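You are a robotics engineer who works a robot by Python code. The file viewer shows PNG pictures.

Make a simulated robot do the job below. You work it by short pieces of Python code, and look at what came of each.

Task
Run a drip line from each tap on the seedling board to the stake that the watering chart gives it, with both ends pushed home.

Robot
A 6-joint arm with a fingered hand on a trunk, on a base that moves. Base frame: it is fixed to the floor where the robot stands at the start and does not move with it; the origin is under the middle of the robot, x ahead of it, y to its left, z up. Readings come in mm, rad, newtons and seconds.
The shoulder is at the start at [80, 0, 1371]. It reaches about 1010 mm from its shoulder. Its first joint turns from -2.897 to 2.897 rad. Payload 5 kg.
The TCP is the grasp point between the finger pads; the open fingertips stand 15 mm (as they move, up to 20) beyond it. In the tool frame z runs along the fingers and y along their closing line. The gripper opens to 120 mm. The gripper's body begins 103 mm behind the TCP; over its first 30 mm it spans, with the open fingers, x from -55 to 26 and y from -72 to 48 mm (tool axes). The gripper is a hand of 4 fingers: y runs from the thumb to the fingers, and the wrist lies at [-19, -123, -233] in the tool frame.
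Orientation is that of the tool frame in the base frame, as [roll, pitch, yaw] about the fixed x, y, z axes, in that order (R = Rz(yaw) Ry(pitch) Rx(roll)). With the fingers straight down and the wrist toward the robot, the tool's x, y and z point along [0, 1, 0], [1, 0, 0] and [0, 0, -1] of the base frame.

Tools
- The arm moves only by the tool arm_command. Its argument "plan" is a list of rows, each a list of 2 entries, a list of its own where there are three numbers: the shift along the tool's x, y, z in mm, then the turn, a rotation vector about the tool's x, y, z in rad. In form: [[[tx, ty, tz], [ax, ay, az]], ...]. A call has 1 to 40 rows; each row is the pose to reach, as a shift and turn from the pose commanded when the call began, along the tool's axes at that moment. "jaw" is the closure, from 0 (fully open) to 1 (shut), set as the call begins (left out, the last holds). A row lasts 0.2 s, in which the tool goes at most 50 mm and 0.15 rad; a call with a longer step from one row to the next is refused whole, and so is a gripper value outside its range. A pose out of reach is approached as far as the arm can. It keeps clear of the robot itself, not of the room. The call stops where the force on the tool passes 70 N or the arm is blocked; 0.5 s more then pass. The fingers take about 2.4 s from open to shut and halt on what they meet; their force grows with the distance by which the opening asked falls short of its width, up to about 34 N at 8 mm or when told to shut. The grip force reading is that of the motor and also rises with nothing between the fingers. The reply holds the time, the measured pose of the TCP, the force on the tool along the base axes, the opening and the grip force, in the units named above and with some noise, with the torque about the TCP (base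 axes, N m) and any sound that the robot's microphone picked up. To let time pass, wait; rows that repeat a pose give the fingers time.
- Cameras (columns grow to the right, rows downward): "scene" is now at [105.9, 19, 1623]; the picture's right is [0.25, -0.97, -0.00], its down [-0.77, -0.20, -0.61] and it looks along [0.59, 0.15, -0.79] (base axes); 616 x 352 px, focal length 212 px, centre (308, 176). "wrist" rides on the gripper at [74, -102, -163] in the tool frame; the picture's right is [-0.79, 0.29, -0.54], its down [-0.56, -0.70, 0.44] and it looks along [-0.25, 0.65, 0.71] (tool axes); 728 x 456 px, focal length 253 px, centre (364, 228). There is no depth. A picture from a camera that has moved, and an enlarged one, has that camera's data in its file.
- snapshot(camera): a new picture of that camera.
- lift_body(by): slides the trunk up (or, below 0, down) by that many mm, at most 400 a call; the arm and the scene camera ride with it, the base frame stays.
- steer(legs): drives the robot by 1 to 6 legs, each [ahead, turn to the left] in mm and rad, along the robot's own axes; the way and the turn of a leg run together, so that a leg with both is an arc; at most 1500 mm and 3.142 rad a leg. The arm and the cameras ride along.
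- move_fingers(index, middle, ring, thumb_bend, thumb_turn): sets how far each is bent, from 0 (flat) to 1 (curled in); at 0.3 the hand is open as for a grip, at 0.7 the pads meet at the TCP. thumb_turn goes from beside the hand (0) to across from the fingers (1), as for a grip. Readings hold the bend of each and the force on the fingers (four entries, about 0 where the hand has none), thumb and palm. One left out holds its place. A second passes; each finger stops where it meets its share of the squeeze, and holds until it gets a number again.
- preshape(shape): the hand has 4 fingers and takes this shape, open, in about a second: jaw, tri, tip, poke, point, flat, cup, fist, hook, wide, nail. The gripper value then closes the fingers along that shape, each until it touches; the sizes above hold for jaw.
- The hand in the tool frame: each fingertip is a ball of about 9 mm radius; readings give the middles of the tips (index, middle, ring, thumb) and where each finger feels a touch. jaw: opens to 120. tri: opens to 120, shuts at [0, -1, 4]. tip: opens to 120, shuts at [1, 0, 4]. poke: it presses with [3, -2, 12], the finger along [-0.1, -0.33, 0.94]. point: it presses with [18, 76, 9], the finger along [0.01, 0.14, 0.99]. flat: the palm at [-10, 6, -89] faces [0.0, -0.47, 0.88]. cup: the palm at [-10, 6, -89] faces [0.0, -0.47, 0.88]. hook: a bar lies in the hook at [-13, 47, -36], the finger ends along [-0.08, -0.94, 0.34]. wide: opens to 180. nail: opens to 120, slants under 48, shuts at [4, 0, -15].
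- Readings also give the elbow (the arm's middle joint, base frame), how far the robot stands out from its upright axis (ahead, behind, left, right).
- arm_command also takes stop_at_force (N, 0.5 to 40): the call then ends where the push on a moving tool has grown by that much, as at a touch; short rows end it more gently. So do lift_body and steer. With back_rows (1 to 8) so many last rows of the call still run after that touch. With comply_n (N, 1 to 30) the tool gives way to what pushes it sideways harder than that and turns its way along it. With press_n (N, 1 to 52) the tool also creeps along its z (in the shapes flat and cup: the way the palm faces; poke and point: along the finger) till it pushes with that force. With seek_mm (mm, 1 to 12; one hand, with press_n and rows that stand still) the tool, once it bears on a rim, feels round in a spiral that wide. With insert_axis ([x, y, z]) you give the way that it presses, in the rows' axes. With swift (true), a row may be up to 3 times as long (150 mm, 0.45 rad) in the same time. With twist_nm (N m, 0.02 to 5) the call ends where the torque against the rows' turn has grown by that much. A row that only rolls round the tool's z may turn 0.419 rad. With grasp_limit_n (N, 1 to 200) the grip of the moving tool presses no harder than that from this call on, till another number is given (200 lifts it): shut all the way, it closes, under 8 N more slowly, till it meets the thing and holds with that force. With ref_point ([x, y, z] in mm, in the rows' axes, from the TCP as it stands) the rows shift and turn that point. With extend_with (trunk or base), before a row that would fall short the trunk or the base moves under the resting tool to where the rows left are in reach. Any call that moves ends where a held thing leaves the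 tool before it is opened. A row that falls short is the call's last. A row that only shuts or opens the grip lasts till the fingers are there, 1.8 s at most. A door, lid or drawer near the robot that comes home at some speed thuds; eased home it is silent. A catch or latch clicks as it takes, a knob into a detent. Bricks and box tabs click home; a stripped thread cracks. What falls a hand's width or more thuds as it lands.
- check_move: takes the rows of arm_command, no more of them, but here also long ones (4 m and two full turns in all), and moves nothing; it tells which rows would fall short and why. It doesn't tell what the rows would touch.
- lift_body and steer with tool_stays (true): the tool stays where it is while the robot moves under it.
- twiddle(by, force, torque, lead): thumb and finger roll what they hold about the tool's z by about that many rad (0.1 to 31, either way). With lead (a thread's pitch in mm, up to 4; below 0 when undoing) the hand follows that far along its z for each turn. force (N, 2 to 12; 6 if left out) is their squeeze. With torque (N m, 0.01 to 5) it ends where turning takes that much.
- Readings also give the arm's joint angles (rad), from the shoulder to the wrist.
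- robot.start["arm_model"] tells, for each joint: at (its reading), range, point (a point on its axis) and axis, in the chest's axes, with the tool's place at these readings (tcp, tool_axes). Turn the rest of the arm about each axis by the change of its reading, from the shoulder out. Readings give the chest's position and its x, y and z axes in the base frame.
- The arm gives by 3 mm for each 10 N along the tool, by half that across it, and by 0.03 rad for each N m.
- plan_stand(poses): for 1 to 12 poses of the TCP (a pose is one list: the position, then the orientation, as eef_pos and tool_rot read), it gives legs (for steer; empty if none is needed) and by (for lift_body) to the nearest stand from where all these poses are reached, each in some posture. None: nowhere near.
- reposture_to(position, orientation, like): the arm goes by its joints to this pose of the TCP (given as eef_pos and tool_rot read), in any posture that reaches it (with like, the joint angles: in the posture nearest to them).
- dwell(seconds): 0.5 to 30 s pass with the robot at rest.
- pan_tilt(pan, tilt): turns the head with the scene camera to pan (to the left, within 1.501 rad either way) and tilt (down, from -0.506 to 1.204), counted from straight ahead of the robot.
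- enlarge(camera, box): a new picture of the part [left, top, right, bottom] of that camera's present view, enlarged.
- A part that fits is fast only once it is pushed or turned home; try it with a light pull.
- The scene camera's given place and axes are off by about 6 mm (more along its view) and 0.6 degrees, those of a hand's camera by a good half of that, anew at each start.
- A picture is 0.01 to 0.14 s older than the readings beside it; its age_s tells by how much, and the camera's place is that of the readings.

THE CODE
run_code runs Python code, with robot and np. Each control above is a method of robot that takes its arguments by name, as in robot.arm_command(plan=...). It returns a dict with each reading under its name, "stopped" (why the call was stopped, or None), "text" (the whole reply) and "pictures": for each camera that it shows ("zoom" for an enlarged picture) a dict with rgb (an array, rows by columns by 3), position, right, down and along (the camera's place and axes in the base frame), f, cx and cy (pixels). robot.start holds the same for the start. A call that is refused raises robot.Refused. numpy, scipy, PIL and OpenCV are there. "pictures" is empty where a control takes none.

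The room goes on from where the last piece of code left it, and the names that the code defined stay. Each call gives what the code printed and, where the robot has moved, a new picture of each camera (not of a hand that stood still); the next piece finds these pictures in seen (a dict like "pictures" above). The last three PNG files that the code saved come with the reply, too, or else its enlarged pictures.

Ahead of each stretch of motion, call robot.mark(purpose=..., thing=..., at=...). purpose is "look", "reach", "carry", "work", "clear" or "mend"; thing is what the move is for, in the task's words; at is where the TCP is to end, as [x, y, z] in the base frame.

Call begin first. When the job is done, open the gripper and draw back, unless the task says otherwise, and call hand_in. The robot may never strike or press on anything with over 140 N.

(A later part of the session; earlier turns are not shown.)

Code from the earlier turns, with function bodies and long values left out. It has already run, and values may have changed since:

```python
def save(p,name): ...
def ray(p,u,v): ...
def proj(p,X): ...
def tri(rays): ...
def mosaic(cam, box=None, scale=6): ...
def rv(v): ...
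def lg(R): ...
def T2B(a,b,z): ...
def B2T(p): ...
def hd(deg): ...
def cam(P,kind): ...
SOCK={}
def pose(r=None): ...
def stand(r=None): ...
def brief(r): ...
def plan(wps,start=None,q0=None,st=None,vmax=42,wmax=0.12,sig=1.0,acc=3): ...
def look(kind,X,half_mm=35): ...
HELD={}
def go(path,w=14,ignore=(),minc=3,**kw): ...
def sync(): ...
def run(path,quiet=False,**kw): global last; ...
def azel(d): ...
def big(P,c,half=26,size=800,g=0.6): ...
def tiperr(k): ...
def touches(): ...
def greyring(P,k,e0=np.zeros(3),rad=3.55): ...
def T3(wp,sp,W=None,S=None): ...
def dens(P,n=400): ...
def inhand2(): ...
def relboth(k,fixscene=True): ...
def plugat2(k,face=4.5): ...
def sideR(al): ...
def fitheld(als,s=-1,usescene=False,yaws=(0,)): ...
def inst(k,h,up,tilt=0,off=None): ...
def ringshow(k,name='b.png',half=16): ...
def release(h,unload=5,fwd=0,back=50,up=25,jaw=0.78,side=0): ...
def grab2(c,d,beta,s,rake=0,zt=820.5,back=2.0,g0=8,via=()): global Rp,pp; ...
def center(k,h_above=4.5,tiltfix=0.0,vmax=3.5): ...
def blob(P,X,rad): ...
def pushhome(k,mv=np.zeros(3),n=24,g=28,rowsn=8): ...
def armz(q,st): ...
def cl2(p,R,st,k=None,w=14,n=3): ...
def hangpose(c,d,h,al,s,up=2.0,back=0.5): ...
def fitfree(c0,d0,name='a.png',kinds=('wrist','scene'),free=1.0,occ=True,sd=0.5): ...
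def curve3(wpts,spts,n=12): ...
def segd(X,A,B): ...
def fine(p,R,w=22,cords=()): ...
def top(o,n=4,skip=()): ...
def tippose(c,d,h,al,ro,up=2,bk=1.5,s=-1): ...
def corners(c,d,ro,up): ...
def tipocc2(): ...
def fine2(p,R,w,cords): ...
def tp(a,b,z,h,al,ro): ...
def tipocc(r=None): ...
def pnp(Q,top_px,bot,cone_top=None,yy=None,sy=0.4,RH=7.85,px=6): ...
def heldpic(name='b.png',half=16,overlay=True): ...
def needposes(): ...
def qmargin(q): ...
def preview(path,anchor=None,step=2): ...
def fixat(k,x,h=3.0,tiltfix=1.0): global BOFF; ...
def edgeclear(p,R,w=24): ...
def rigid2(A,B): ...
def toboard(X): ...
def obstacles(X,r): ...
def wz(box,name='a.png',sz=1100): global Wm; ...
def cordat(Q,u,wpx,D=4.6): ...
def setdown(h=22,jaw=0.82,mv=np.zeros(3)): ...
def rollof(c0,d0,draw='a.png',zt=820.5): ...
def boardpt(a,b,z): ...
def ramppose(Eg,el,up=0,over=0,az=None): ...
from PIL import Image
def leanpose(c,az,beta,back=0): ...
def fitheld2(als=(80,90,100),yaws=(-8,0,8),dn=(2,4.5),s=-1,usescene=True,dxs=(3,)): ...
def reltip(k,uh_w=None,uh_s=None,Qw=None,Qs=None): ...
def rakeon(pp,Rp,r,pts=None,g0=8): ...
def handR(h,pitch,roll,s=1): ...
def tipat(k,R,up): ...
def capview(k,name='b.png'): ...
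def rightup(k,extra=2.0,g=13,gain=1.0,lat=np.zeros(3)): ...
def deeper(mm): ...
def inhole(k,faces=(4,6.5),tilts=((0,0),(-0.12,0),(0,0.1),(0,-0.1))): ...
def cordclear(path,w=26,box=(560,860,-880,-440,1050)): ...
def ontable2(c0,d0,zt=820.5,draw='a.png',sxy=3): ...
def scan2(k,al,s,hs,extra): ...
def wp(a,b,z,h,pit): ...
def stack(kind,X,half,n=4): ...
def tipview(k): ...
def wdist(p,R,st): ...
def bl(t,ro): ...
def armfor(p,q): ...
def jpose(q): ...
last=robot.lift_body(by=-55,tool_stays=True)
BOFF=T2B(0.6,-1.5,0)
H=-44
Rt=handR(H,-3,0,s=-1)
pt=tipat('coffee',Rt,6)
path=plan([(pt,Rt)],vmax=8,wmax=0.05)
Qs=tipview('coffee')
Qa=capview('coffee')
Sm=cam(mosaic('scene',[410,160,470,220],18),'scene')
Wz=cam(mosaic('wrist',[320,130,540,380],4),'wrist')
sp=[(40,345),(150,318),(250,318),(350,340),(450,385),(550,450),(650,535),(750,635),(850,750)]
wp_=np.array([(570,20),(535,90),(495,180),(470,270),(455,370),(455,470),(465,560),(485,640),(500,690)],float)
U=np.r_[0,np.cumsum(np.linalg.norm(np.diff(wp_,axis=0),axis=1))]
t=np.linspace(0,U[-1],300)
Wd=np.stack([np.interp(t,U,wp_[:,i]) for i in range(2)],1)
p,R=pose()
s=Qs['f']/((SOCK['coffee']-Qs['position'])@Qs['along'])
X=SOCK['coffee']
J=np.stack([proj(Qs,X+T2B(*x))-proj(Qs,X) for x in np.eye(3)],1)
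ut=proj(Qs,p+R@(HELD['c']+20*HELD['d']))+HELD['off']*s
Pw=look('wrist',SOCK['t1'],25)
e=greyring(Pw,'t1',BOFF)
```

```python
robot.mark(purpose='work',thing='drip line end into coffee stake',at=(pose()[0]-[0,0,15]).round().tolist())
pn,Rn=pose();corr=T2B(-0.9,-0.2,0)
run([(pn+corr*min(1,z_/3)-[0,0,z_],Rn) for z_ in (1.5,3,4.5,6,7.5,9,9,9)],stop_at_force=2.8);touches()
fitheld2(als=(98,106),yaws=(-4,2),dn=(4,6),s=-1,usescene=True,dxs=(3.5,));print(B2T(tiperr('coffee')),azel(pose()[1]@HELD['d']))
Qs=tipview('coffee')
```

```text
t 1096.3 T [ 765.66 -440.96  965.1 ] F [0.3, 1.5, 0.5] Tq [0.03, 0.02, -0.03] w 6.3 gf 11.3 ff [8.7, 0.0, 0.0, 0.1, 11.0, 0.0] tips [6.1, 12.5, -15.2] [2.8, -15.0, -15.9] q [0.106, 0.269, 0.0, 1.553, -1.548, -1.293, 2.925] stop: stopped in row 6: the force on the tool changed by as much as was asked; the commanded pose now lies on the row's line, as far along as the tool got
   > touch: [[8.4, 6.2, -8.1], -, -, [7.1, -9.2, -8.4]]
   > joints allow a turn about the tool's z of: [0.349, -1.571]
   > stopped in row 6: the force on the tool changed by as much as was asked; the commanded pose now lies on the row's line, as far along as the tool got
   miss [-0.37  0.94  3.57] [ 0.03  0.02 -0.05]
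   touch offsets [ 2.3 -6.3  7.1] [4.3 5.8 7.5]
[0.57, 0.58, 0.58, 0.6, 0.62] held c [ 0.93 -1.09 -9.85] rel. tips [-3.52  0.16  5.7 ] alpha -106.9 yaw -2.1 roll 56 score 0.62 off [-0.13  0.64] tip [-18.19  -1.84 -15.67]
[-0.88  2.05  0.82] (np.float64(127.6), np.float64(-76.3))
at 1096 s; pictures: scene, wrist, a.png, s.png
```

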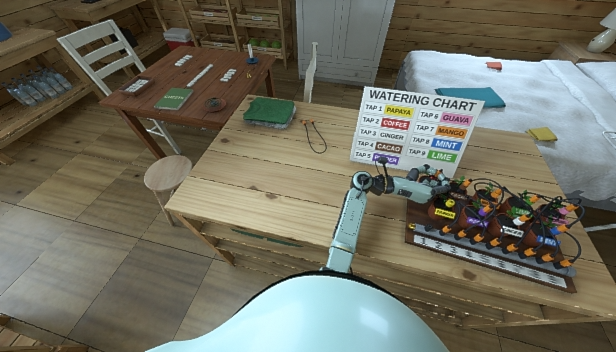

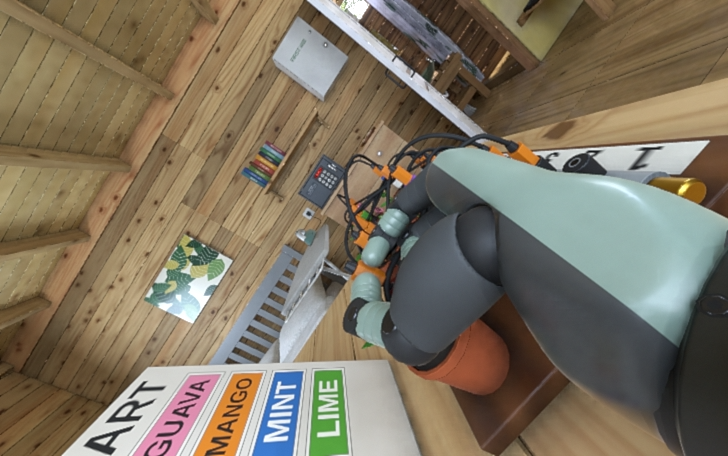

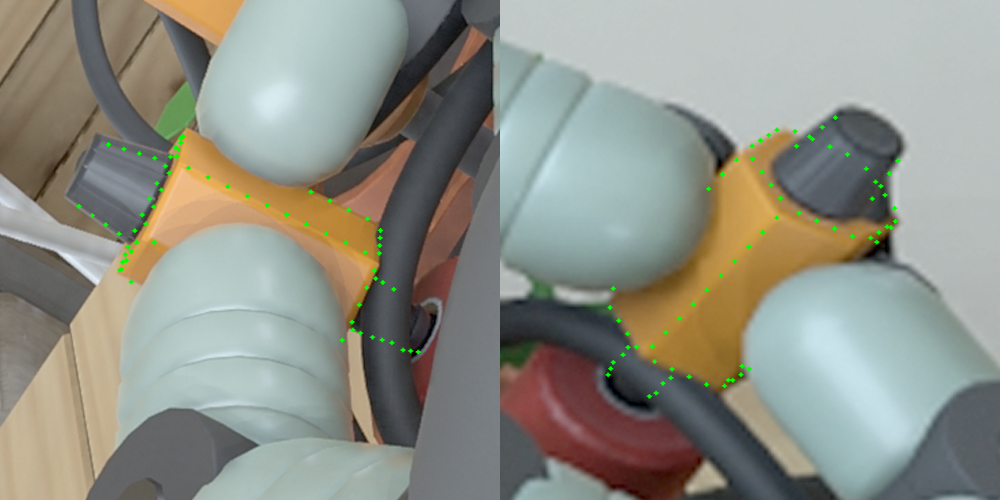

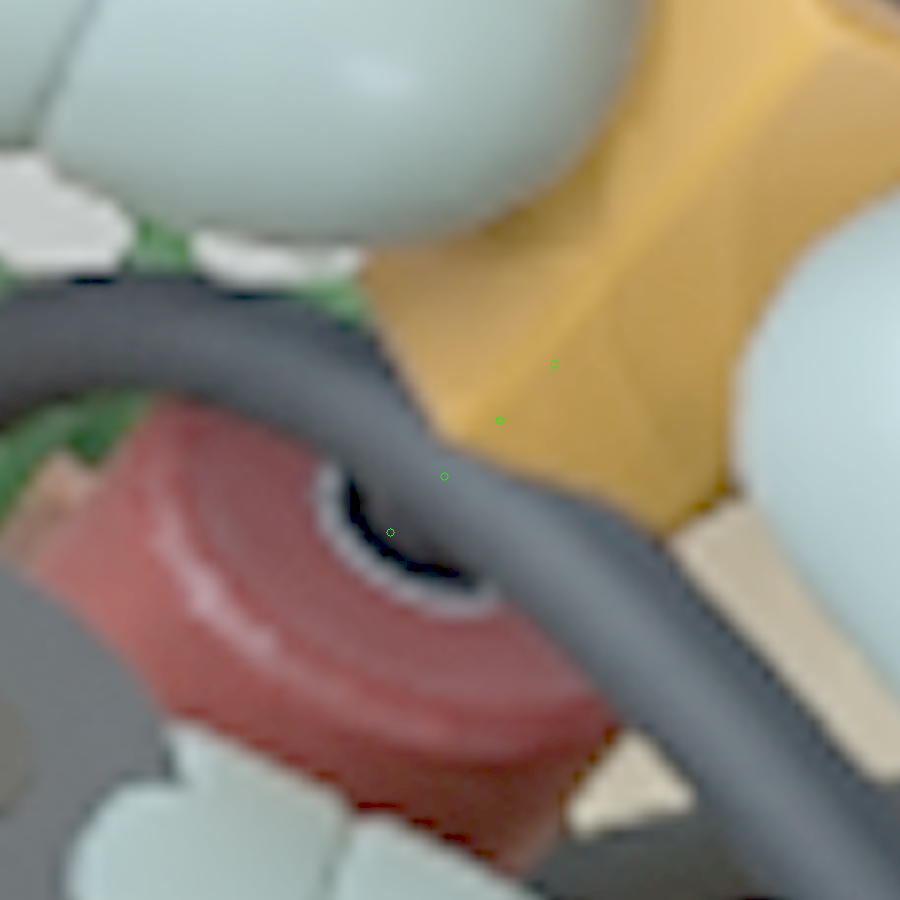

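```python
robot.mark(purpose='mend',thing='loop of the drip line under the plug',at=(pose()[0]+[0,0,20]).round().tolist())
pn,Rn=pose();bk=-hd(H)
run([(pn+[0,0,z_]+bk*b_,Rn) for z_,b_ in ((2,0),(6,0),(12,0),(17,1),(20,3),(21,4),(21,4))]);touches()
Sm=cam(mosaic('scene',[410,155,470,215],18),'scene');save(Sm,'s.png');Qs=big(stack('scene',SOCK['coffee']+[0,0,15],45),SOCK['coffee']+[0,0,15],35,900,0.6);Image.fromarray(Qs['show']).save('a.png')
Qa=capview('coffee')
```

```text
t 1097.7 T [ 762.19 -439.15  983.67] F [-0.6, -1.1, -0.5] Tq [-0.02, 0.03, -0.01] w 5.8 gf 6.4 ff [6.0, 0.0, 0.0, 0.1, 7.5, 0.0] tips [4.6, 12.8, -13.9] [2.8, -15.0, -15.9] q [0.105, 0.271, 0.0, 1.609, -1.532, -1.297, 2.864] stop: None
   > touch: [[1.8, 5.3, -8.8], -, -, [3.9, -7.8, -9.2]]
   > joints allow a turn about the tool's z of: [0.349, -1.571]
   miss [-0.6  -0.96 -2.43] [ 0.07  0.02 -0.06]
   touch offsets [-2.8 -7.5  5.1] [1.1 7.2 6.7]
at 1098 s; pictures: scene, wrist, s.png, a.png, b.png
```

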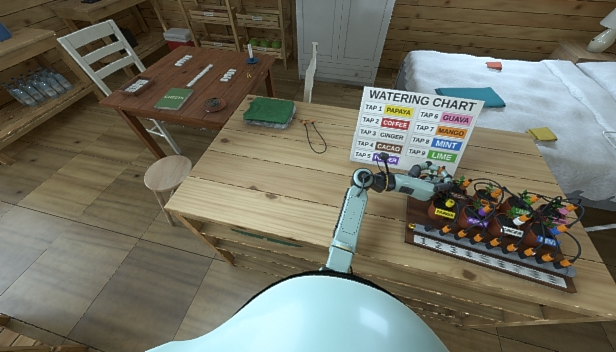

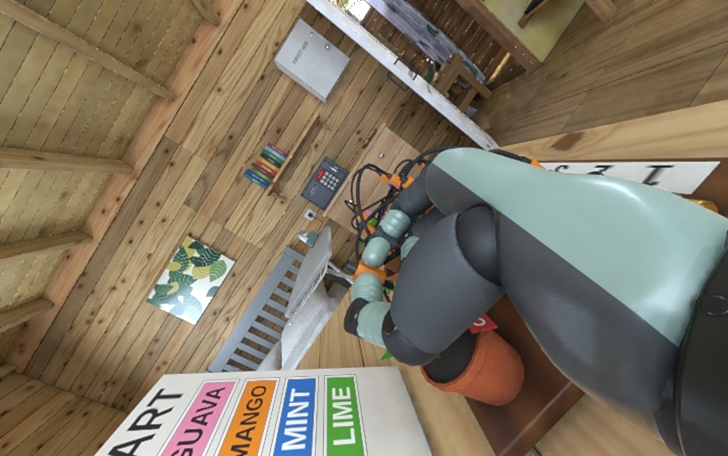

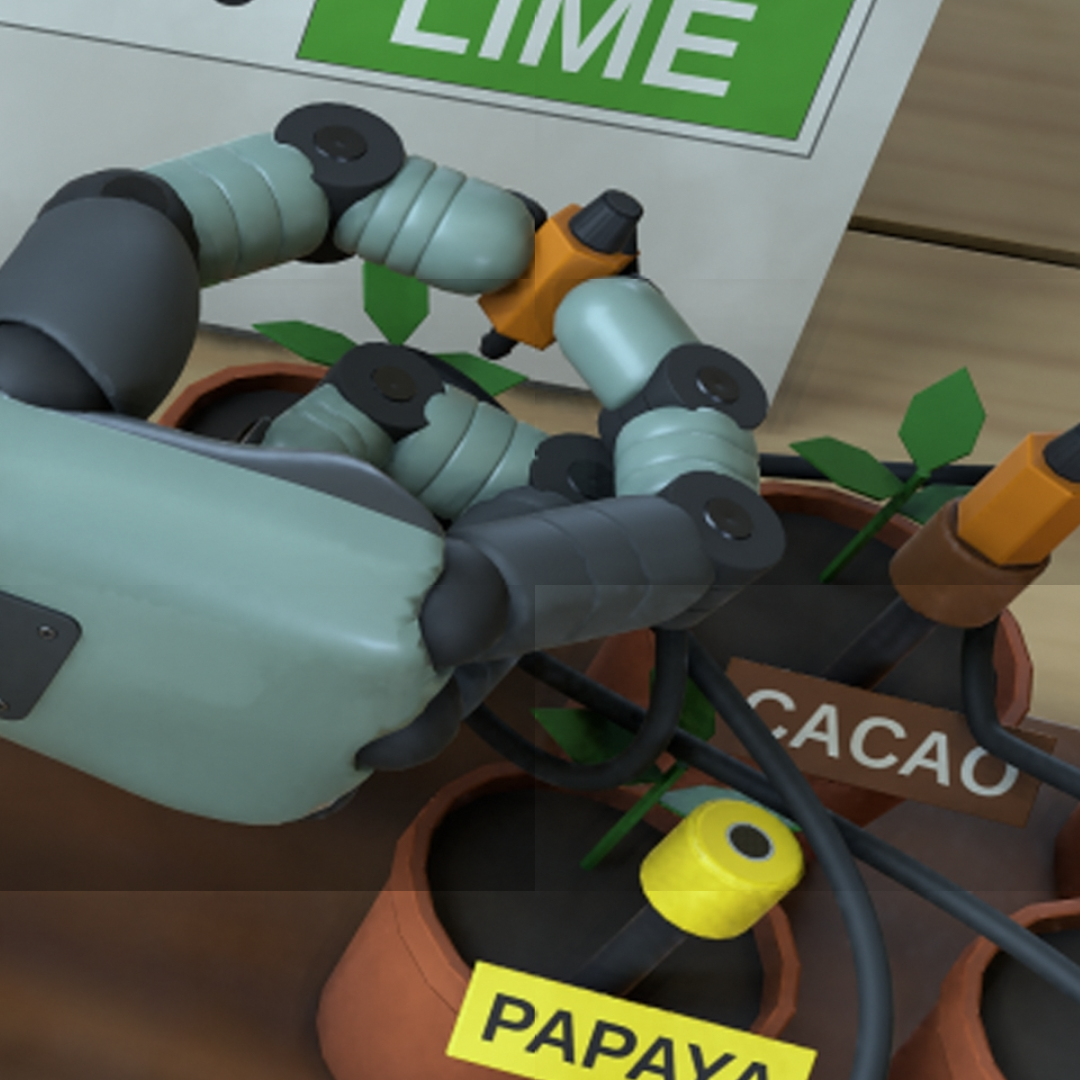

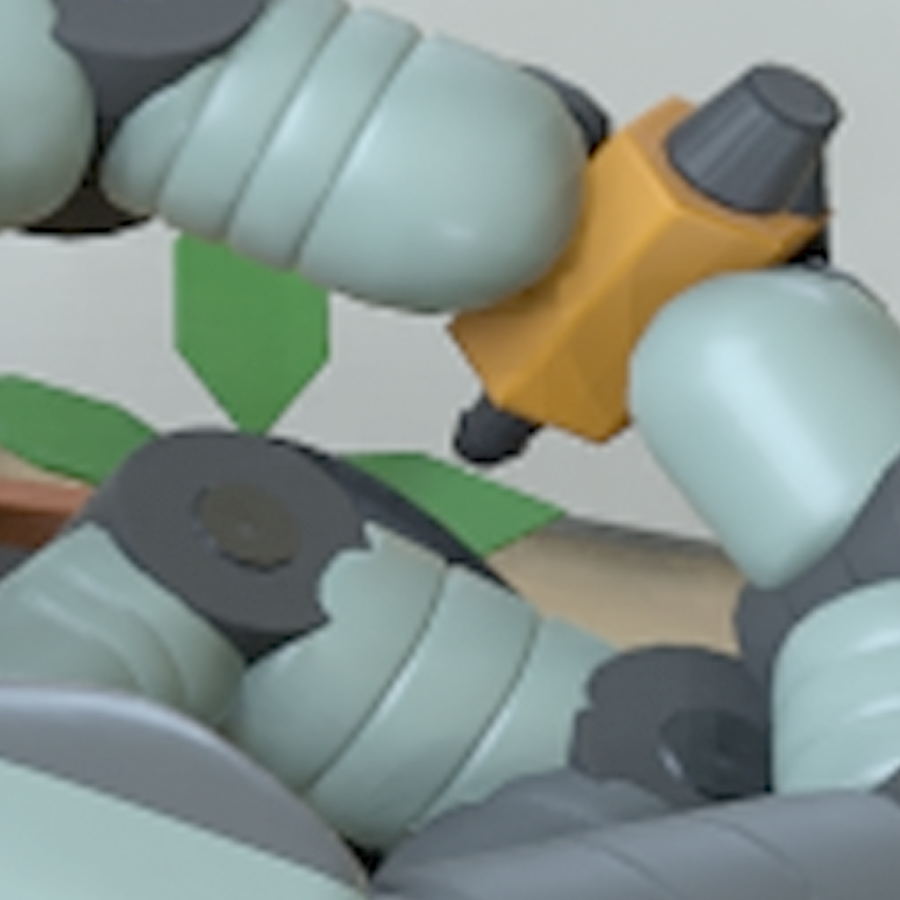

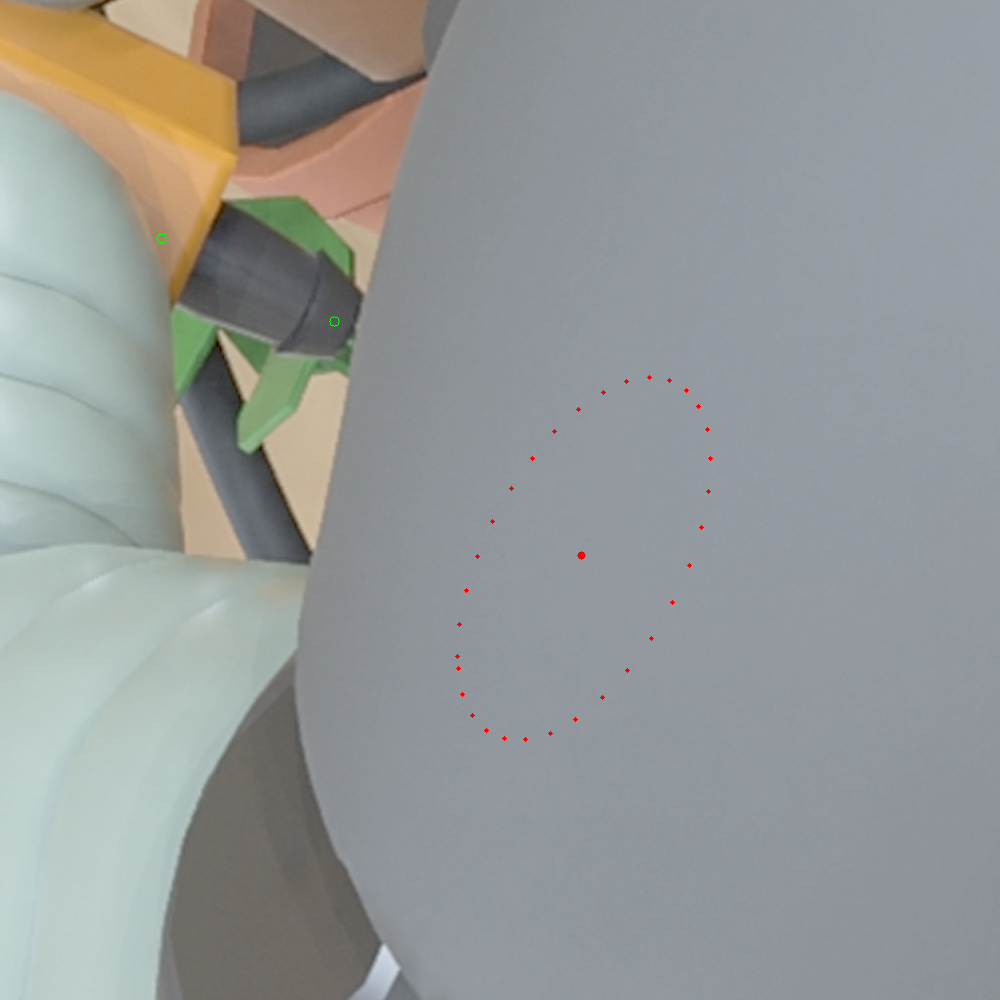

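```python
fitheld2(als=(104,),yaws=(-2,),dn=(5,),s=-1,usescene=True,dxs=(3.5,))
pn,Rn=pose();ph=tipat('coffee',Rn,0);fw=hd(H+8)
pts=[(-1,15),(1,9),(1.5,5),(0,3.8),(-4,3.5),(-9,3.2),(-13,3),(-15,3),(-13,3.5),(-8,4.5),(-3,5),(0,5),(0.5,5)]
run([(ph+fw*f_+[0,0,z_],Rn) for f_,z_ in pts]);touches();print(B2T(tiperr('coffee')))
Qs=tipview('coffee');Qa=capview('coffee')
Sm=cam(mosaic('scene',[410,160,470,220],18),'scene');save(Sm,'a.png')
```

```text
[0.79] held c [  0.52  -0.99 -10.13] rel. tips [-3.18  0.11  4.77] alpha -105.5 yaw -0.5 roll 55 score 0.79 off [ 1.26 -0.23] tip [-18.75  -1.17 -15.48]
t 1100.6 T [ 766.42 -443.08  972.67] F [-0.6, -0.8, 0.3] Tq [0.0, -0.02, -0.02] w 5.8 gf 6.7 ff [5.7, 0.1, 0.1, 0.0, 7.3, 0.0] tips [4.6, 12.8, -13.9] [2.8, -15.0, -15.9] q [0.108, 0.278, 0.0, 1.564, -1.543, -1.293, 2.906] stop: None
   > touch: [[2.5, 5.0, -8.6], -, -, [4.1, -7.8, -9.4]]
   > joints allow a turn about the tool's z of: [0.349, -1.571]
   miss [-0.82 -0.38  2.86] [ 0.    0.04 -0.03]
   touch offsets [-2.1 -7.8  5.3] [1.3 7.2 6.5]
[-0.43 -0.66  7.87]
at 1101 s; pictures: scene, wrist, s.png, b.png, a.png
```

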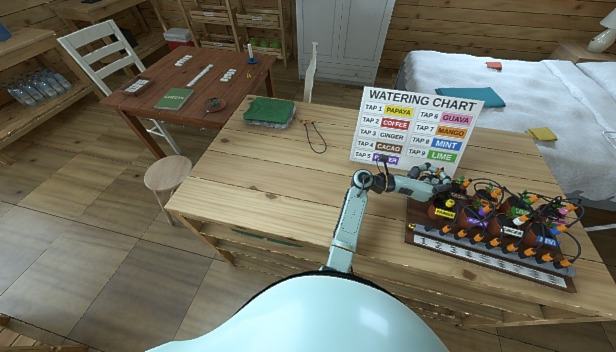

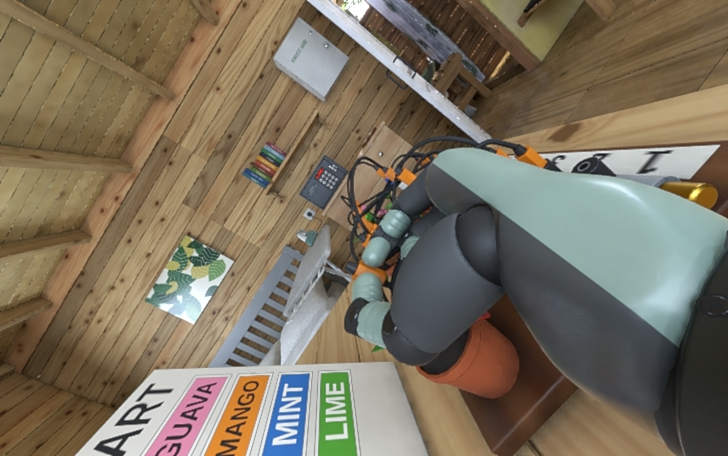

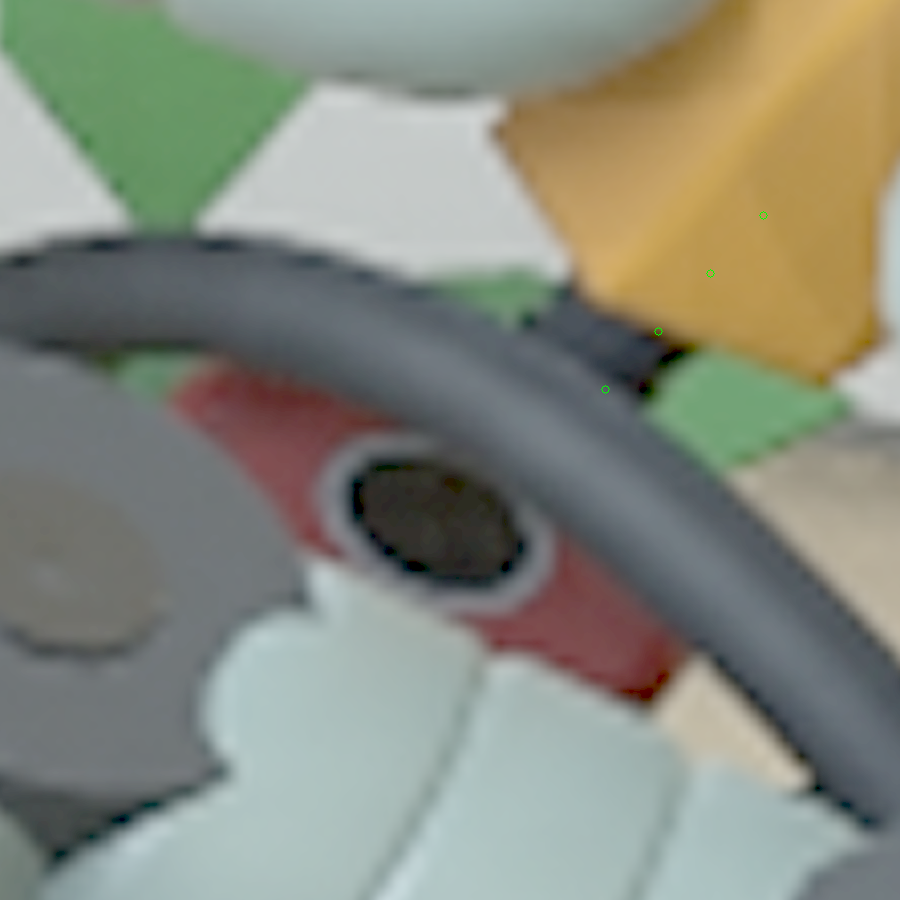

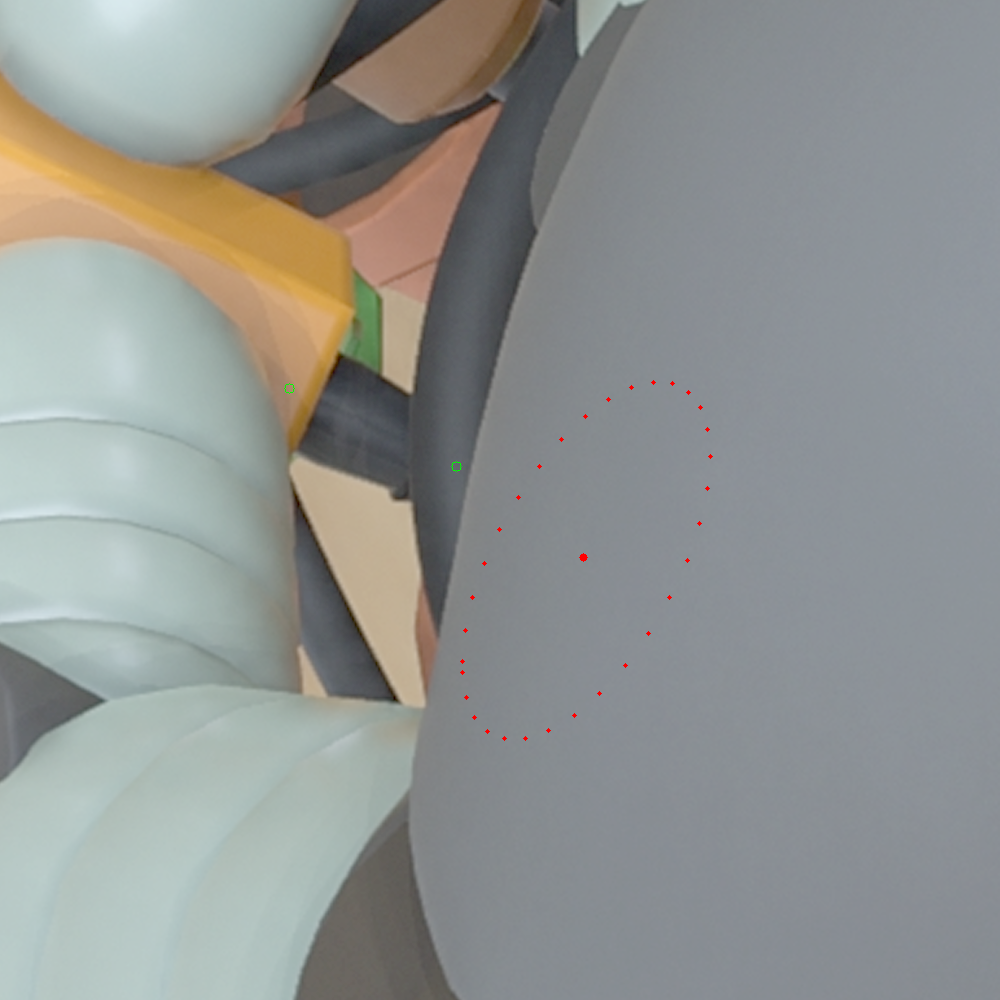

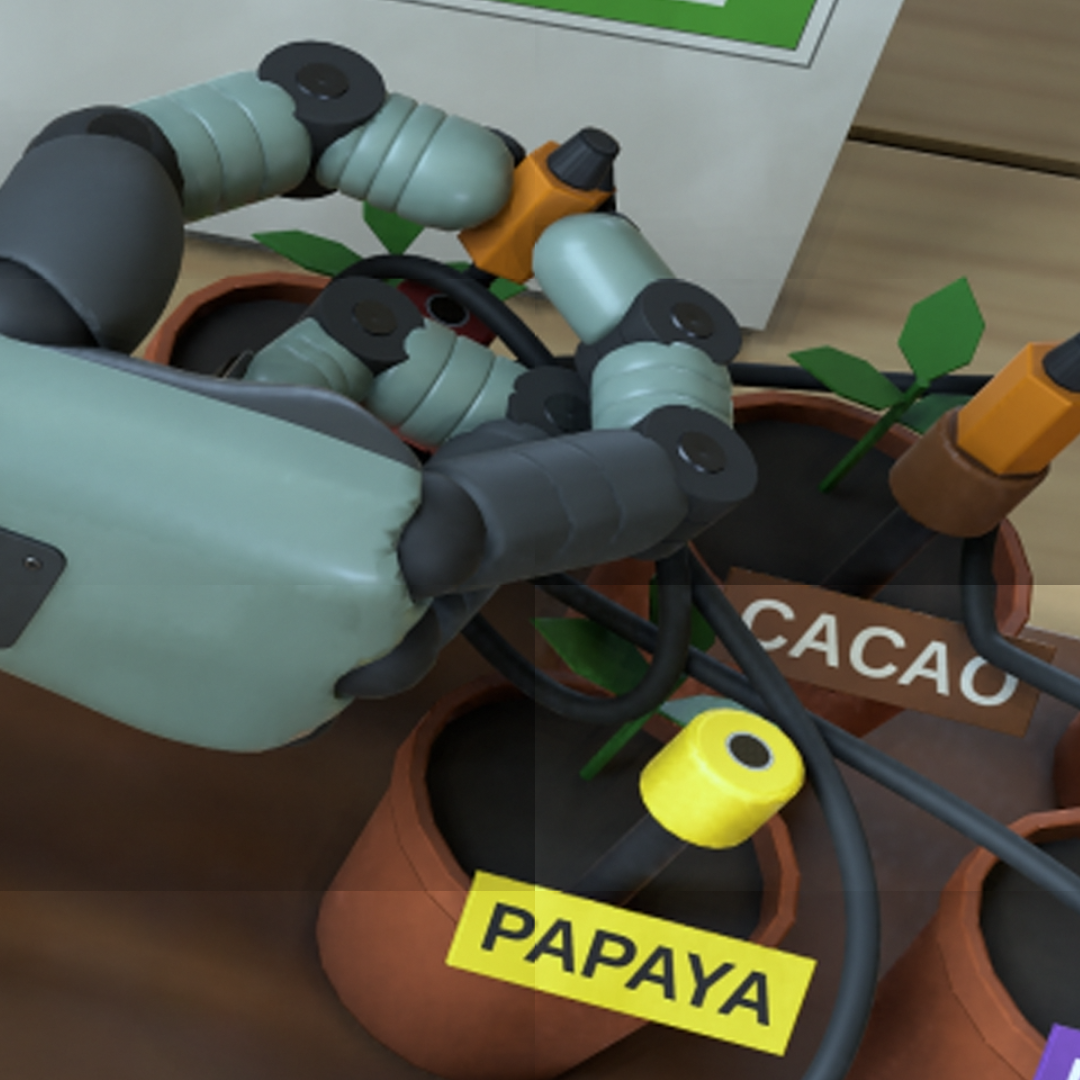

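```python
robot.mark(purpose='work',thing='drip line end into coffee stake',at=(pose()[0]-[0,0,17]).round().tolist())
pn,Rn=pose();corr=T2B(4.0,-0.4,0)
run([(pn+corr*f_-[0,0,z_],Rn) for f_,z_ in ((0.5,0.5),(0.9,1.5),(1,3),(1,4.5),(1,6),(1,7.5),(1,8.5),(1,8.5))],stop_at_force=2.2);touches();print(B2T(tiperr('coffee')))
Qs=tipview('coffee');Qa=capview('coffee')
```

```text
t 1102.4 T [ 771.27 -443.07  966.44] F [-0.8, -0.3, 0.5] Tq [0.0, 0.01, 0.02] w 5.4 gf 7.1 ff [7.3, 0.0, 0.0, 0.0, 8.5, 0.0] tips [4.6, 12.8, -13.9] [2.8, -15.0, -15.9] q [0.108, 0.284, 0.0, 1.534, -1.548, -1.292, 2.929] stop: stopped in row 7: the force on the tool changed by as much as was asked; the commanded pose now lies on the row's line, as far along as the tool got
   > touch: [[4.5, 5.7, -8.4], -, -, [5.7, -8.4, -8.9]]
   > joints allow a turn about the tool's z of: [0.175, -1.571]
   > stopped in row 7: the force on the tool changed by as much as was asked; the commanded pose now lies on the row's line, as far along as the tool got
   miss [0.85 0.41 2.27] [-0.09 -0.11  0.07]
   touch offsets [-0.1 -7.1  5.5] [2.9 6.6 7. ]
[ 4.44 -0.71  1.6 ]
at 1102 s; pictures: scene, wrist, s.png, b.png
```

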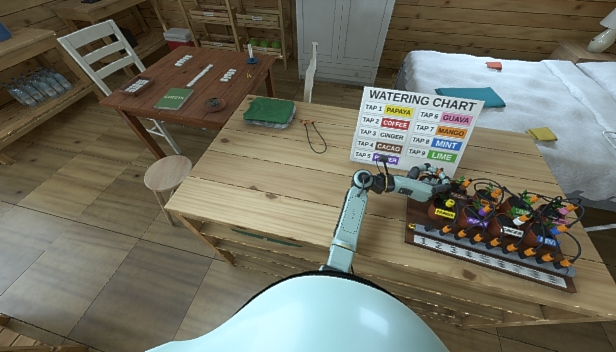

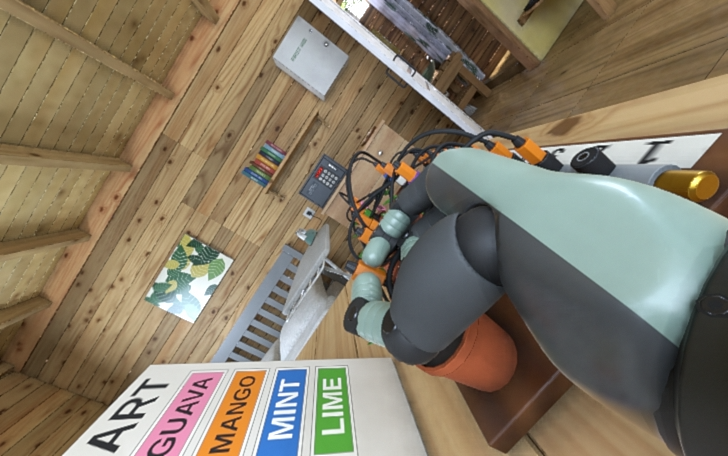

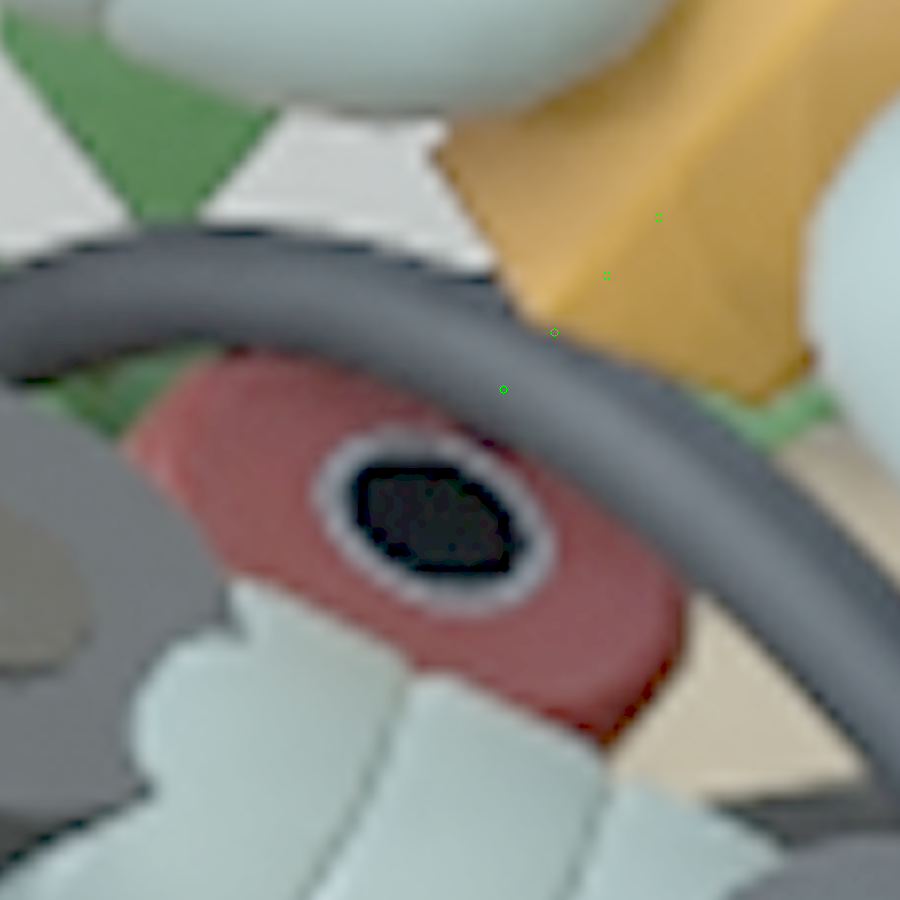

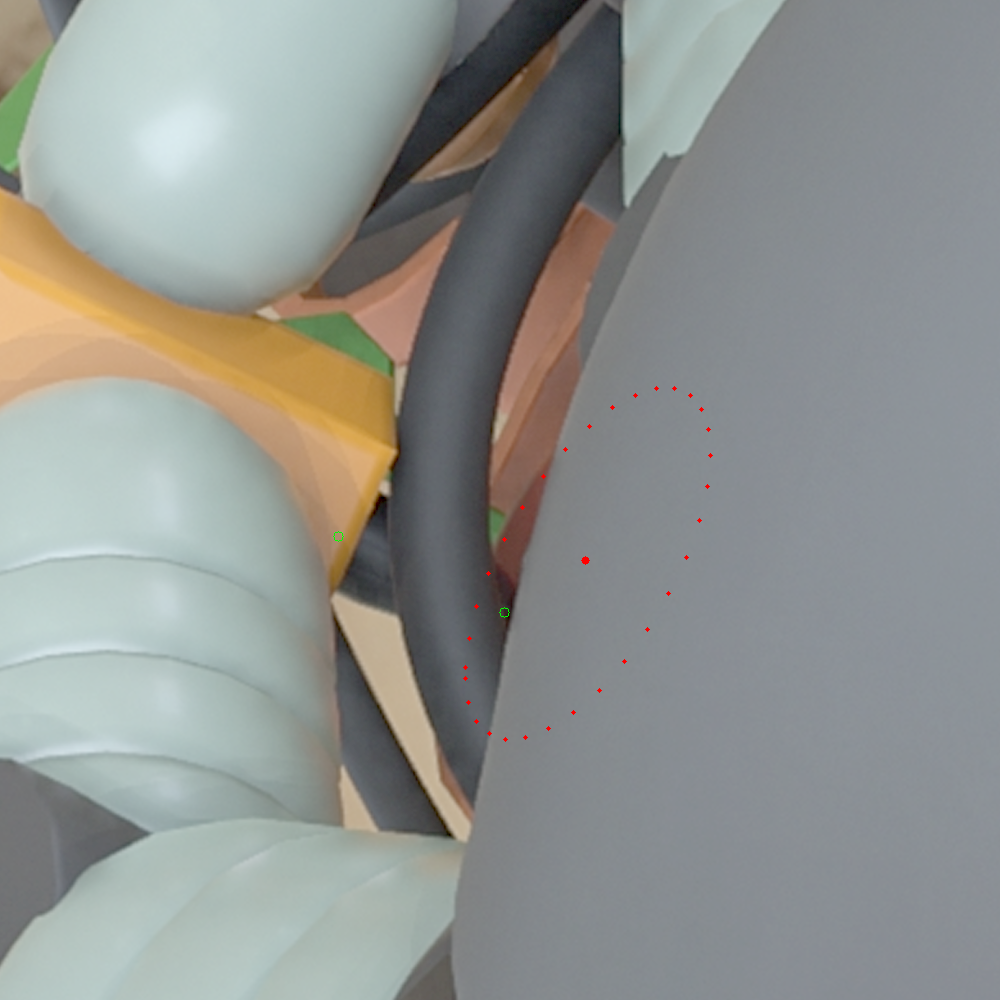

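```python
robot.mark(purpose='mend',thing='loop of the drip line over the coffee stake',at=(pose()[0]-hd(-35)*26).round().tolist())
Rn=handR(H,-1,0,s=-1);p0,Rq=pose();ph=tipat('coffee',Rn,1.3);fw=hd(-33)
pts=[(4.3,2.5,0.1),(4,7,0.3),(3,12,0.5),(-1,15.5,0.7),(-8,16,0.9),(-15,15,1),(-21,12,1),(-24,8,1),(-25,4,1),(-25,3,1),(-25,3,1)]
path=[]
for f_,z_,t_ in pts:
    R=rv(lg(Rn@Rq.T)*t_)@Rq;path.append((tipat('coffee',R,1.3+z_)+fw*f_,R))
print(cl2(ph-fw*25-[0,0,3],Rn,stand(),w=8,n=5))
go(path,w=8,ignore=('coffee','leaf papaya','leaf coffee'),minc=0);touches();print(B2T(tiperr('coffee')))
Qs=big(stack('scene',SOCK['coffee']+[0,0,8],45),SOCK['coffee']+[0,0,8]-fw*10,35,900,0.6);Image.fromarray(Qs['show']).save('s.png')
Pw=look('wrist',SOCK['coffee']+[0,0,8]-fw*12,40);Qa=big(Pw,SOCK['coffee']+[0,0,8]-fw*12,35,900,0.6);Image.fromarray(Qa['show']).save('b.png')
```

```text
(array([ 0.08,  0.23,  1.64, -1.51, -1.33,  2.85]), [('coffee', 12.6), ('papaya', 25.7), ('pot coffee', 26.2), ('pot papaya', 26.3), ('table', 29.9)])
rows 11 ikerr 0.0 margin 0.09 dq 0.03 min|j6| 1.29 wd 591 qend [ 0.08  0.23  1.65 -1.51 -1.33  2.83] [('pot coffee', (17, 0)), ('pot papaya', (23, 0)), ('papaya', (29, 1)), ('table', (31, 0))]
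t 1104.8 T [ 747.31 -430.43  967.77] F [-1.2, -0.5, 0.2] Tq [-0.04, 0.0, -0.04] w 5.0 gf 6.8 ff [7.9, 0.0, 0.0, 0.0, 8.6, 0.0] tips [4.6, 12.8, -13.9] [2.8, -15.0, -15.9] q [0.086, 0.225, 0.0, 1.66, -1.497, -1.328, 2.827] stop: None
   > touch: [[2.4, 5.6, -7.1], -, -, [4.4, -7.4, -9.7]]
   > joints allow a turn about the tool's z of: [0.524, -1.745]
   miss [ 0.91 -1.06 -0.74] [ 0.39  0.31 -0.08]
   touch offsets [-2.2 -7.2  6.8] [1.6 7.6 6.2]
[-20.09  12.72   3.68]
at 1105 s; pictures: scene, wrist, s.png, b.png
```

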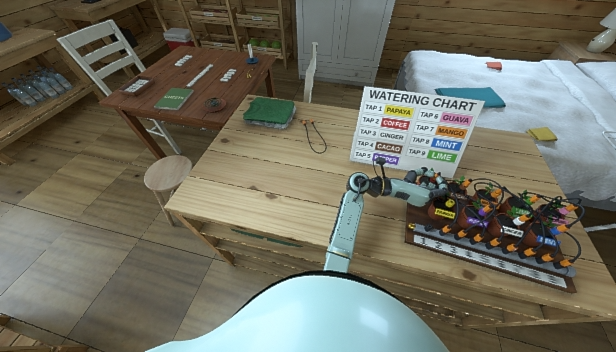

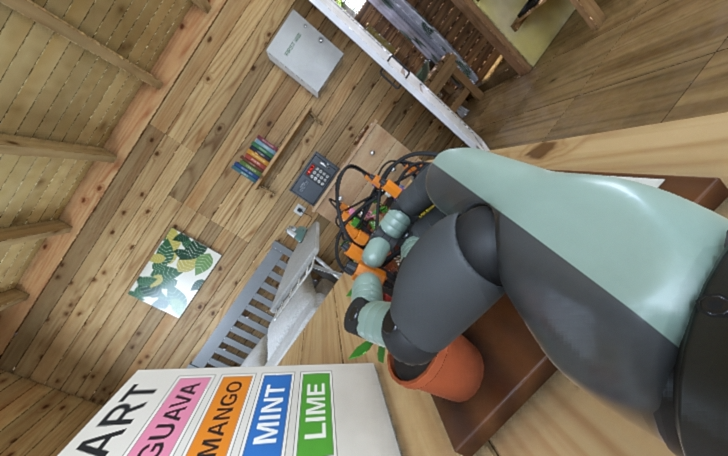

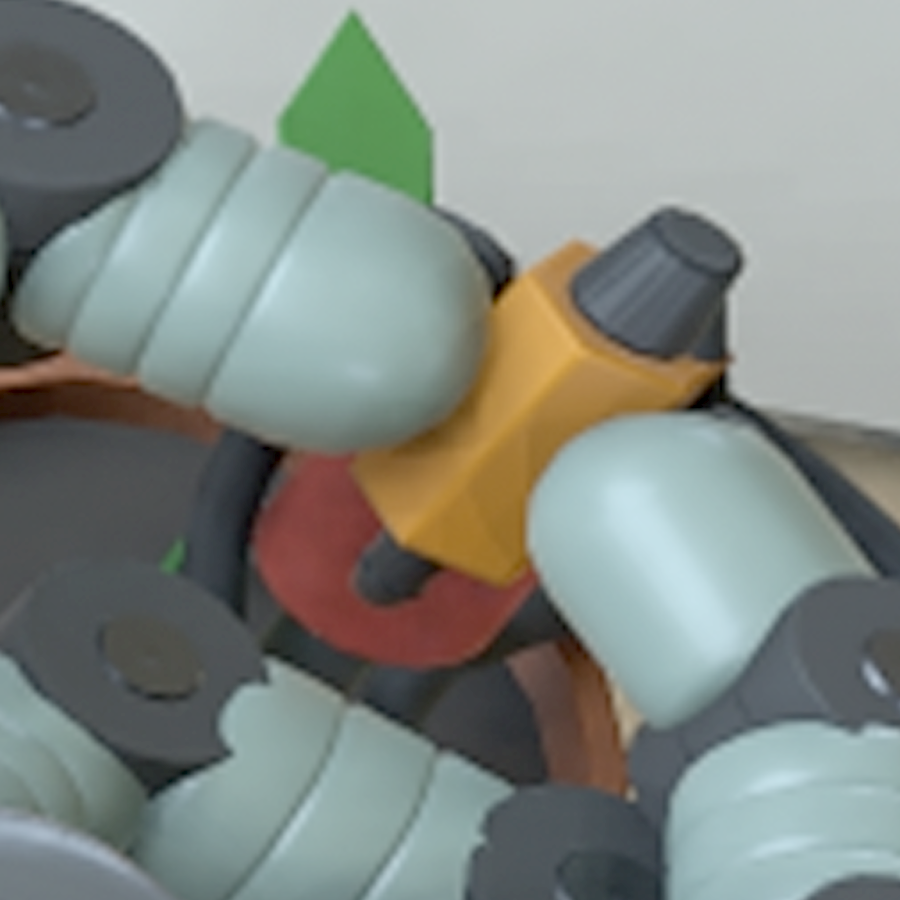

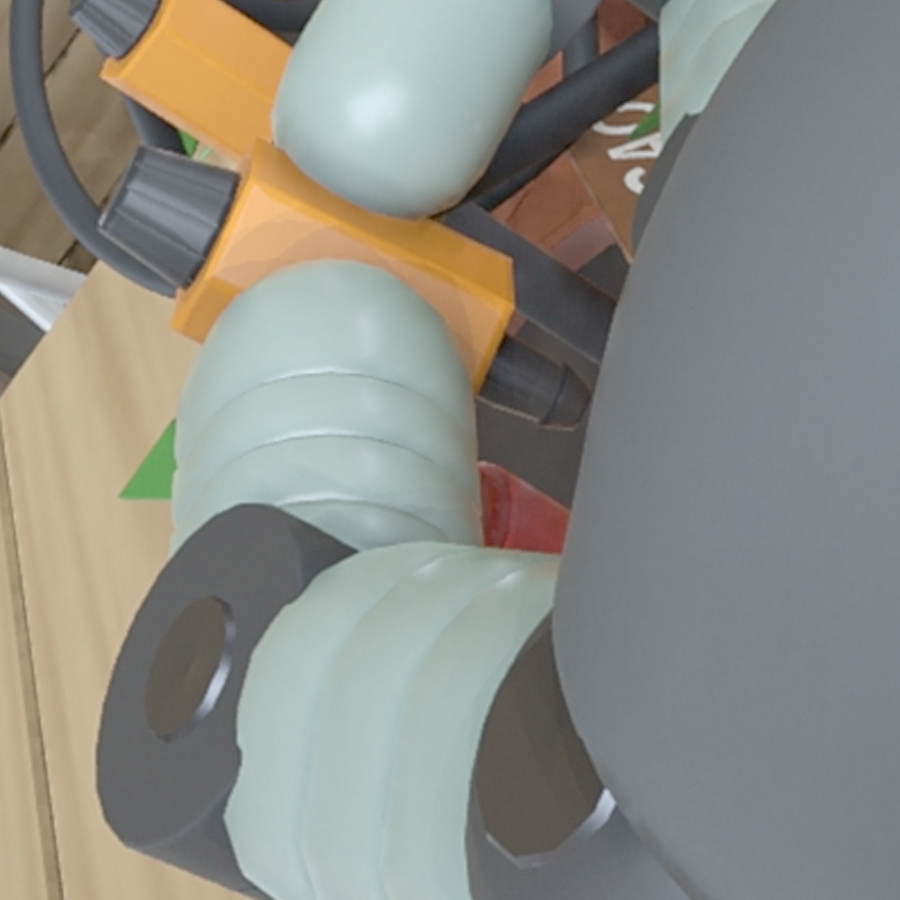

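```python
robot.mark(purpose='work',thing='drip line end into coffee stake',at=tipat('coffee',Rn,-8).round().tolist())
fitheld2(als=(104,),yaws=(-2,),dn=(5,),s=-1,usescene=True,dxs=(3.5,))
R=handR(H,-3,0,s=-1);pt=tipat('coffee',R,4.5)
path=plan([(pt,R)],vmax=7,wmax=0.04);go(path+[path[-1]],w=8,ignore=('coffee','leaf papaya','leaf coffee'),minc=0);touches();print(B2T(tiperr('coffee')))
Qs=tipview('coffee');Qa=capview('coffee')
Sm=cam(mosaic('scene',[410,160,470,220],18),'scene');save(Sm,'a.png')
```

```text
[0.76] held c [ 0.64 -0.69 -9.86] rel. tips [-3.06  0.41  5.04] alpha -105.9 yaw -0.5 roll 54 score 0.76 off [0.3  0.61] tip [-18.6   -0.88 -15.33]
rows 7 ikerr 0.0 margin 0.10 dq 0.02 min|j6| 1.30 wd 587 qend [ 0.11  0.28  1.56 -1.54 -1.3   2.9 ] [('pot coffee', (19, 5)), ('pot papaya', (25, 5)), ('papaya', (28, 2)), ('table', (32, 5))]
t 1106.3 T [ 766.25 -440.72  970.11] F [-0.8, 0.7, 0.0] Tq [-0.01, 0.02, -0.02] w 5.0 gf 6.6 ff [7.9, 0.1, 0.0, 0.0, 8.8, 0.0] tips [4.6, 12.8, -13.9] [2.8, -15.0, -15.9] q [0.106, 0.274, 0.0, 1.564, -1.543, -1.299, 2.908] stop: None
   > touch: [[1.6, 4.7, -7.7], -, -, [5.0, -8.2, -8.5]]
   > joints allow a turn about the tool's z of: [0.349, -1.571]
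   miss [-0.74  1.47  1.04] [-0.18 -0.17 -0.14]
   touch offsets [-3.  -8.1  6.2] [2.2 6.8 7.4]
[-0.68  1.42  5.48]
at 1106 s; pictures: scene, wrist, s.png, b.png, a.png
```

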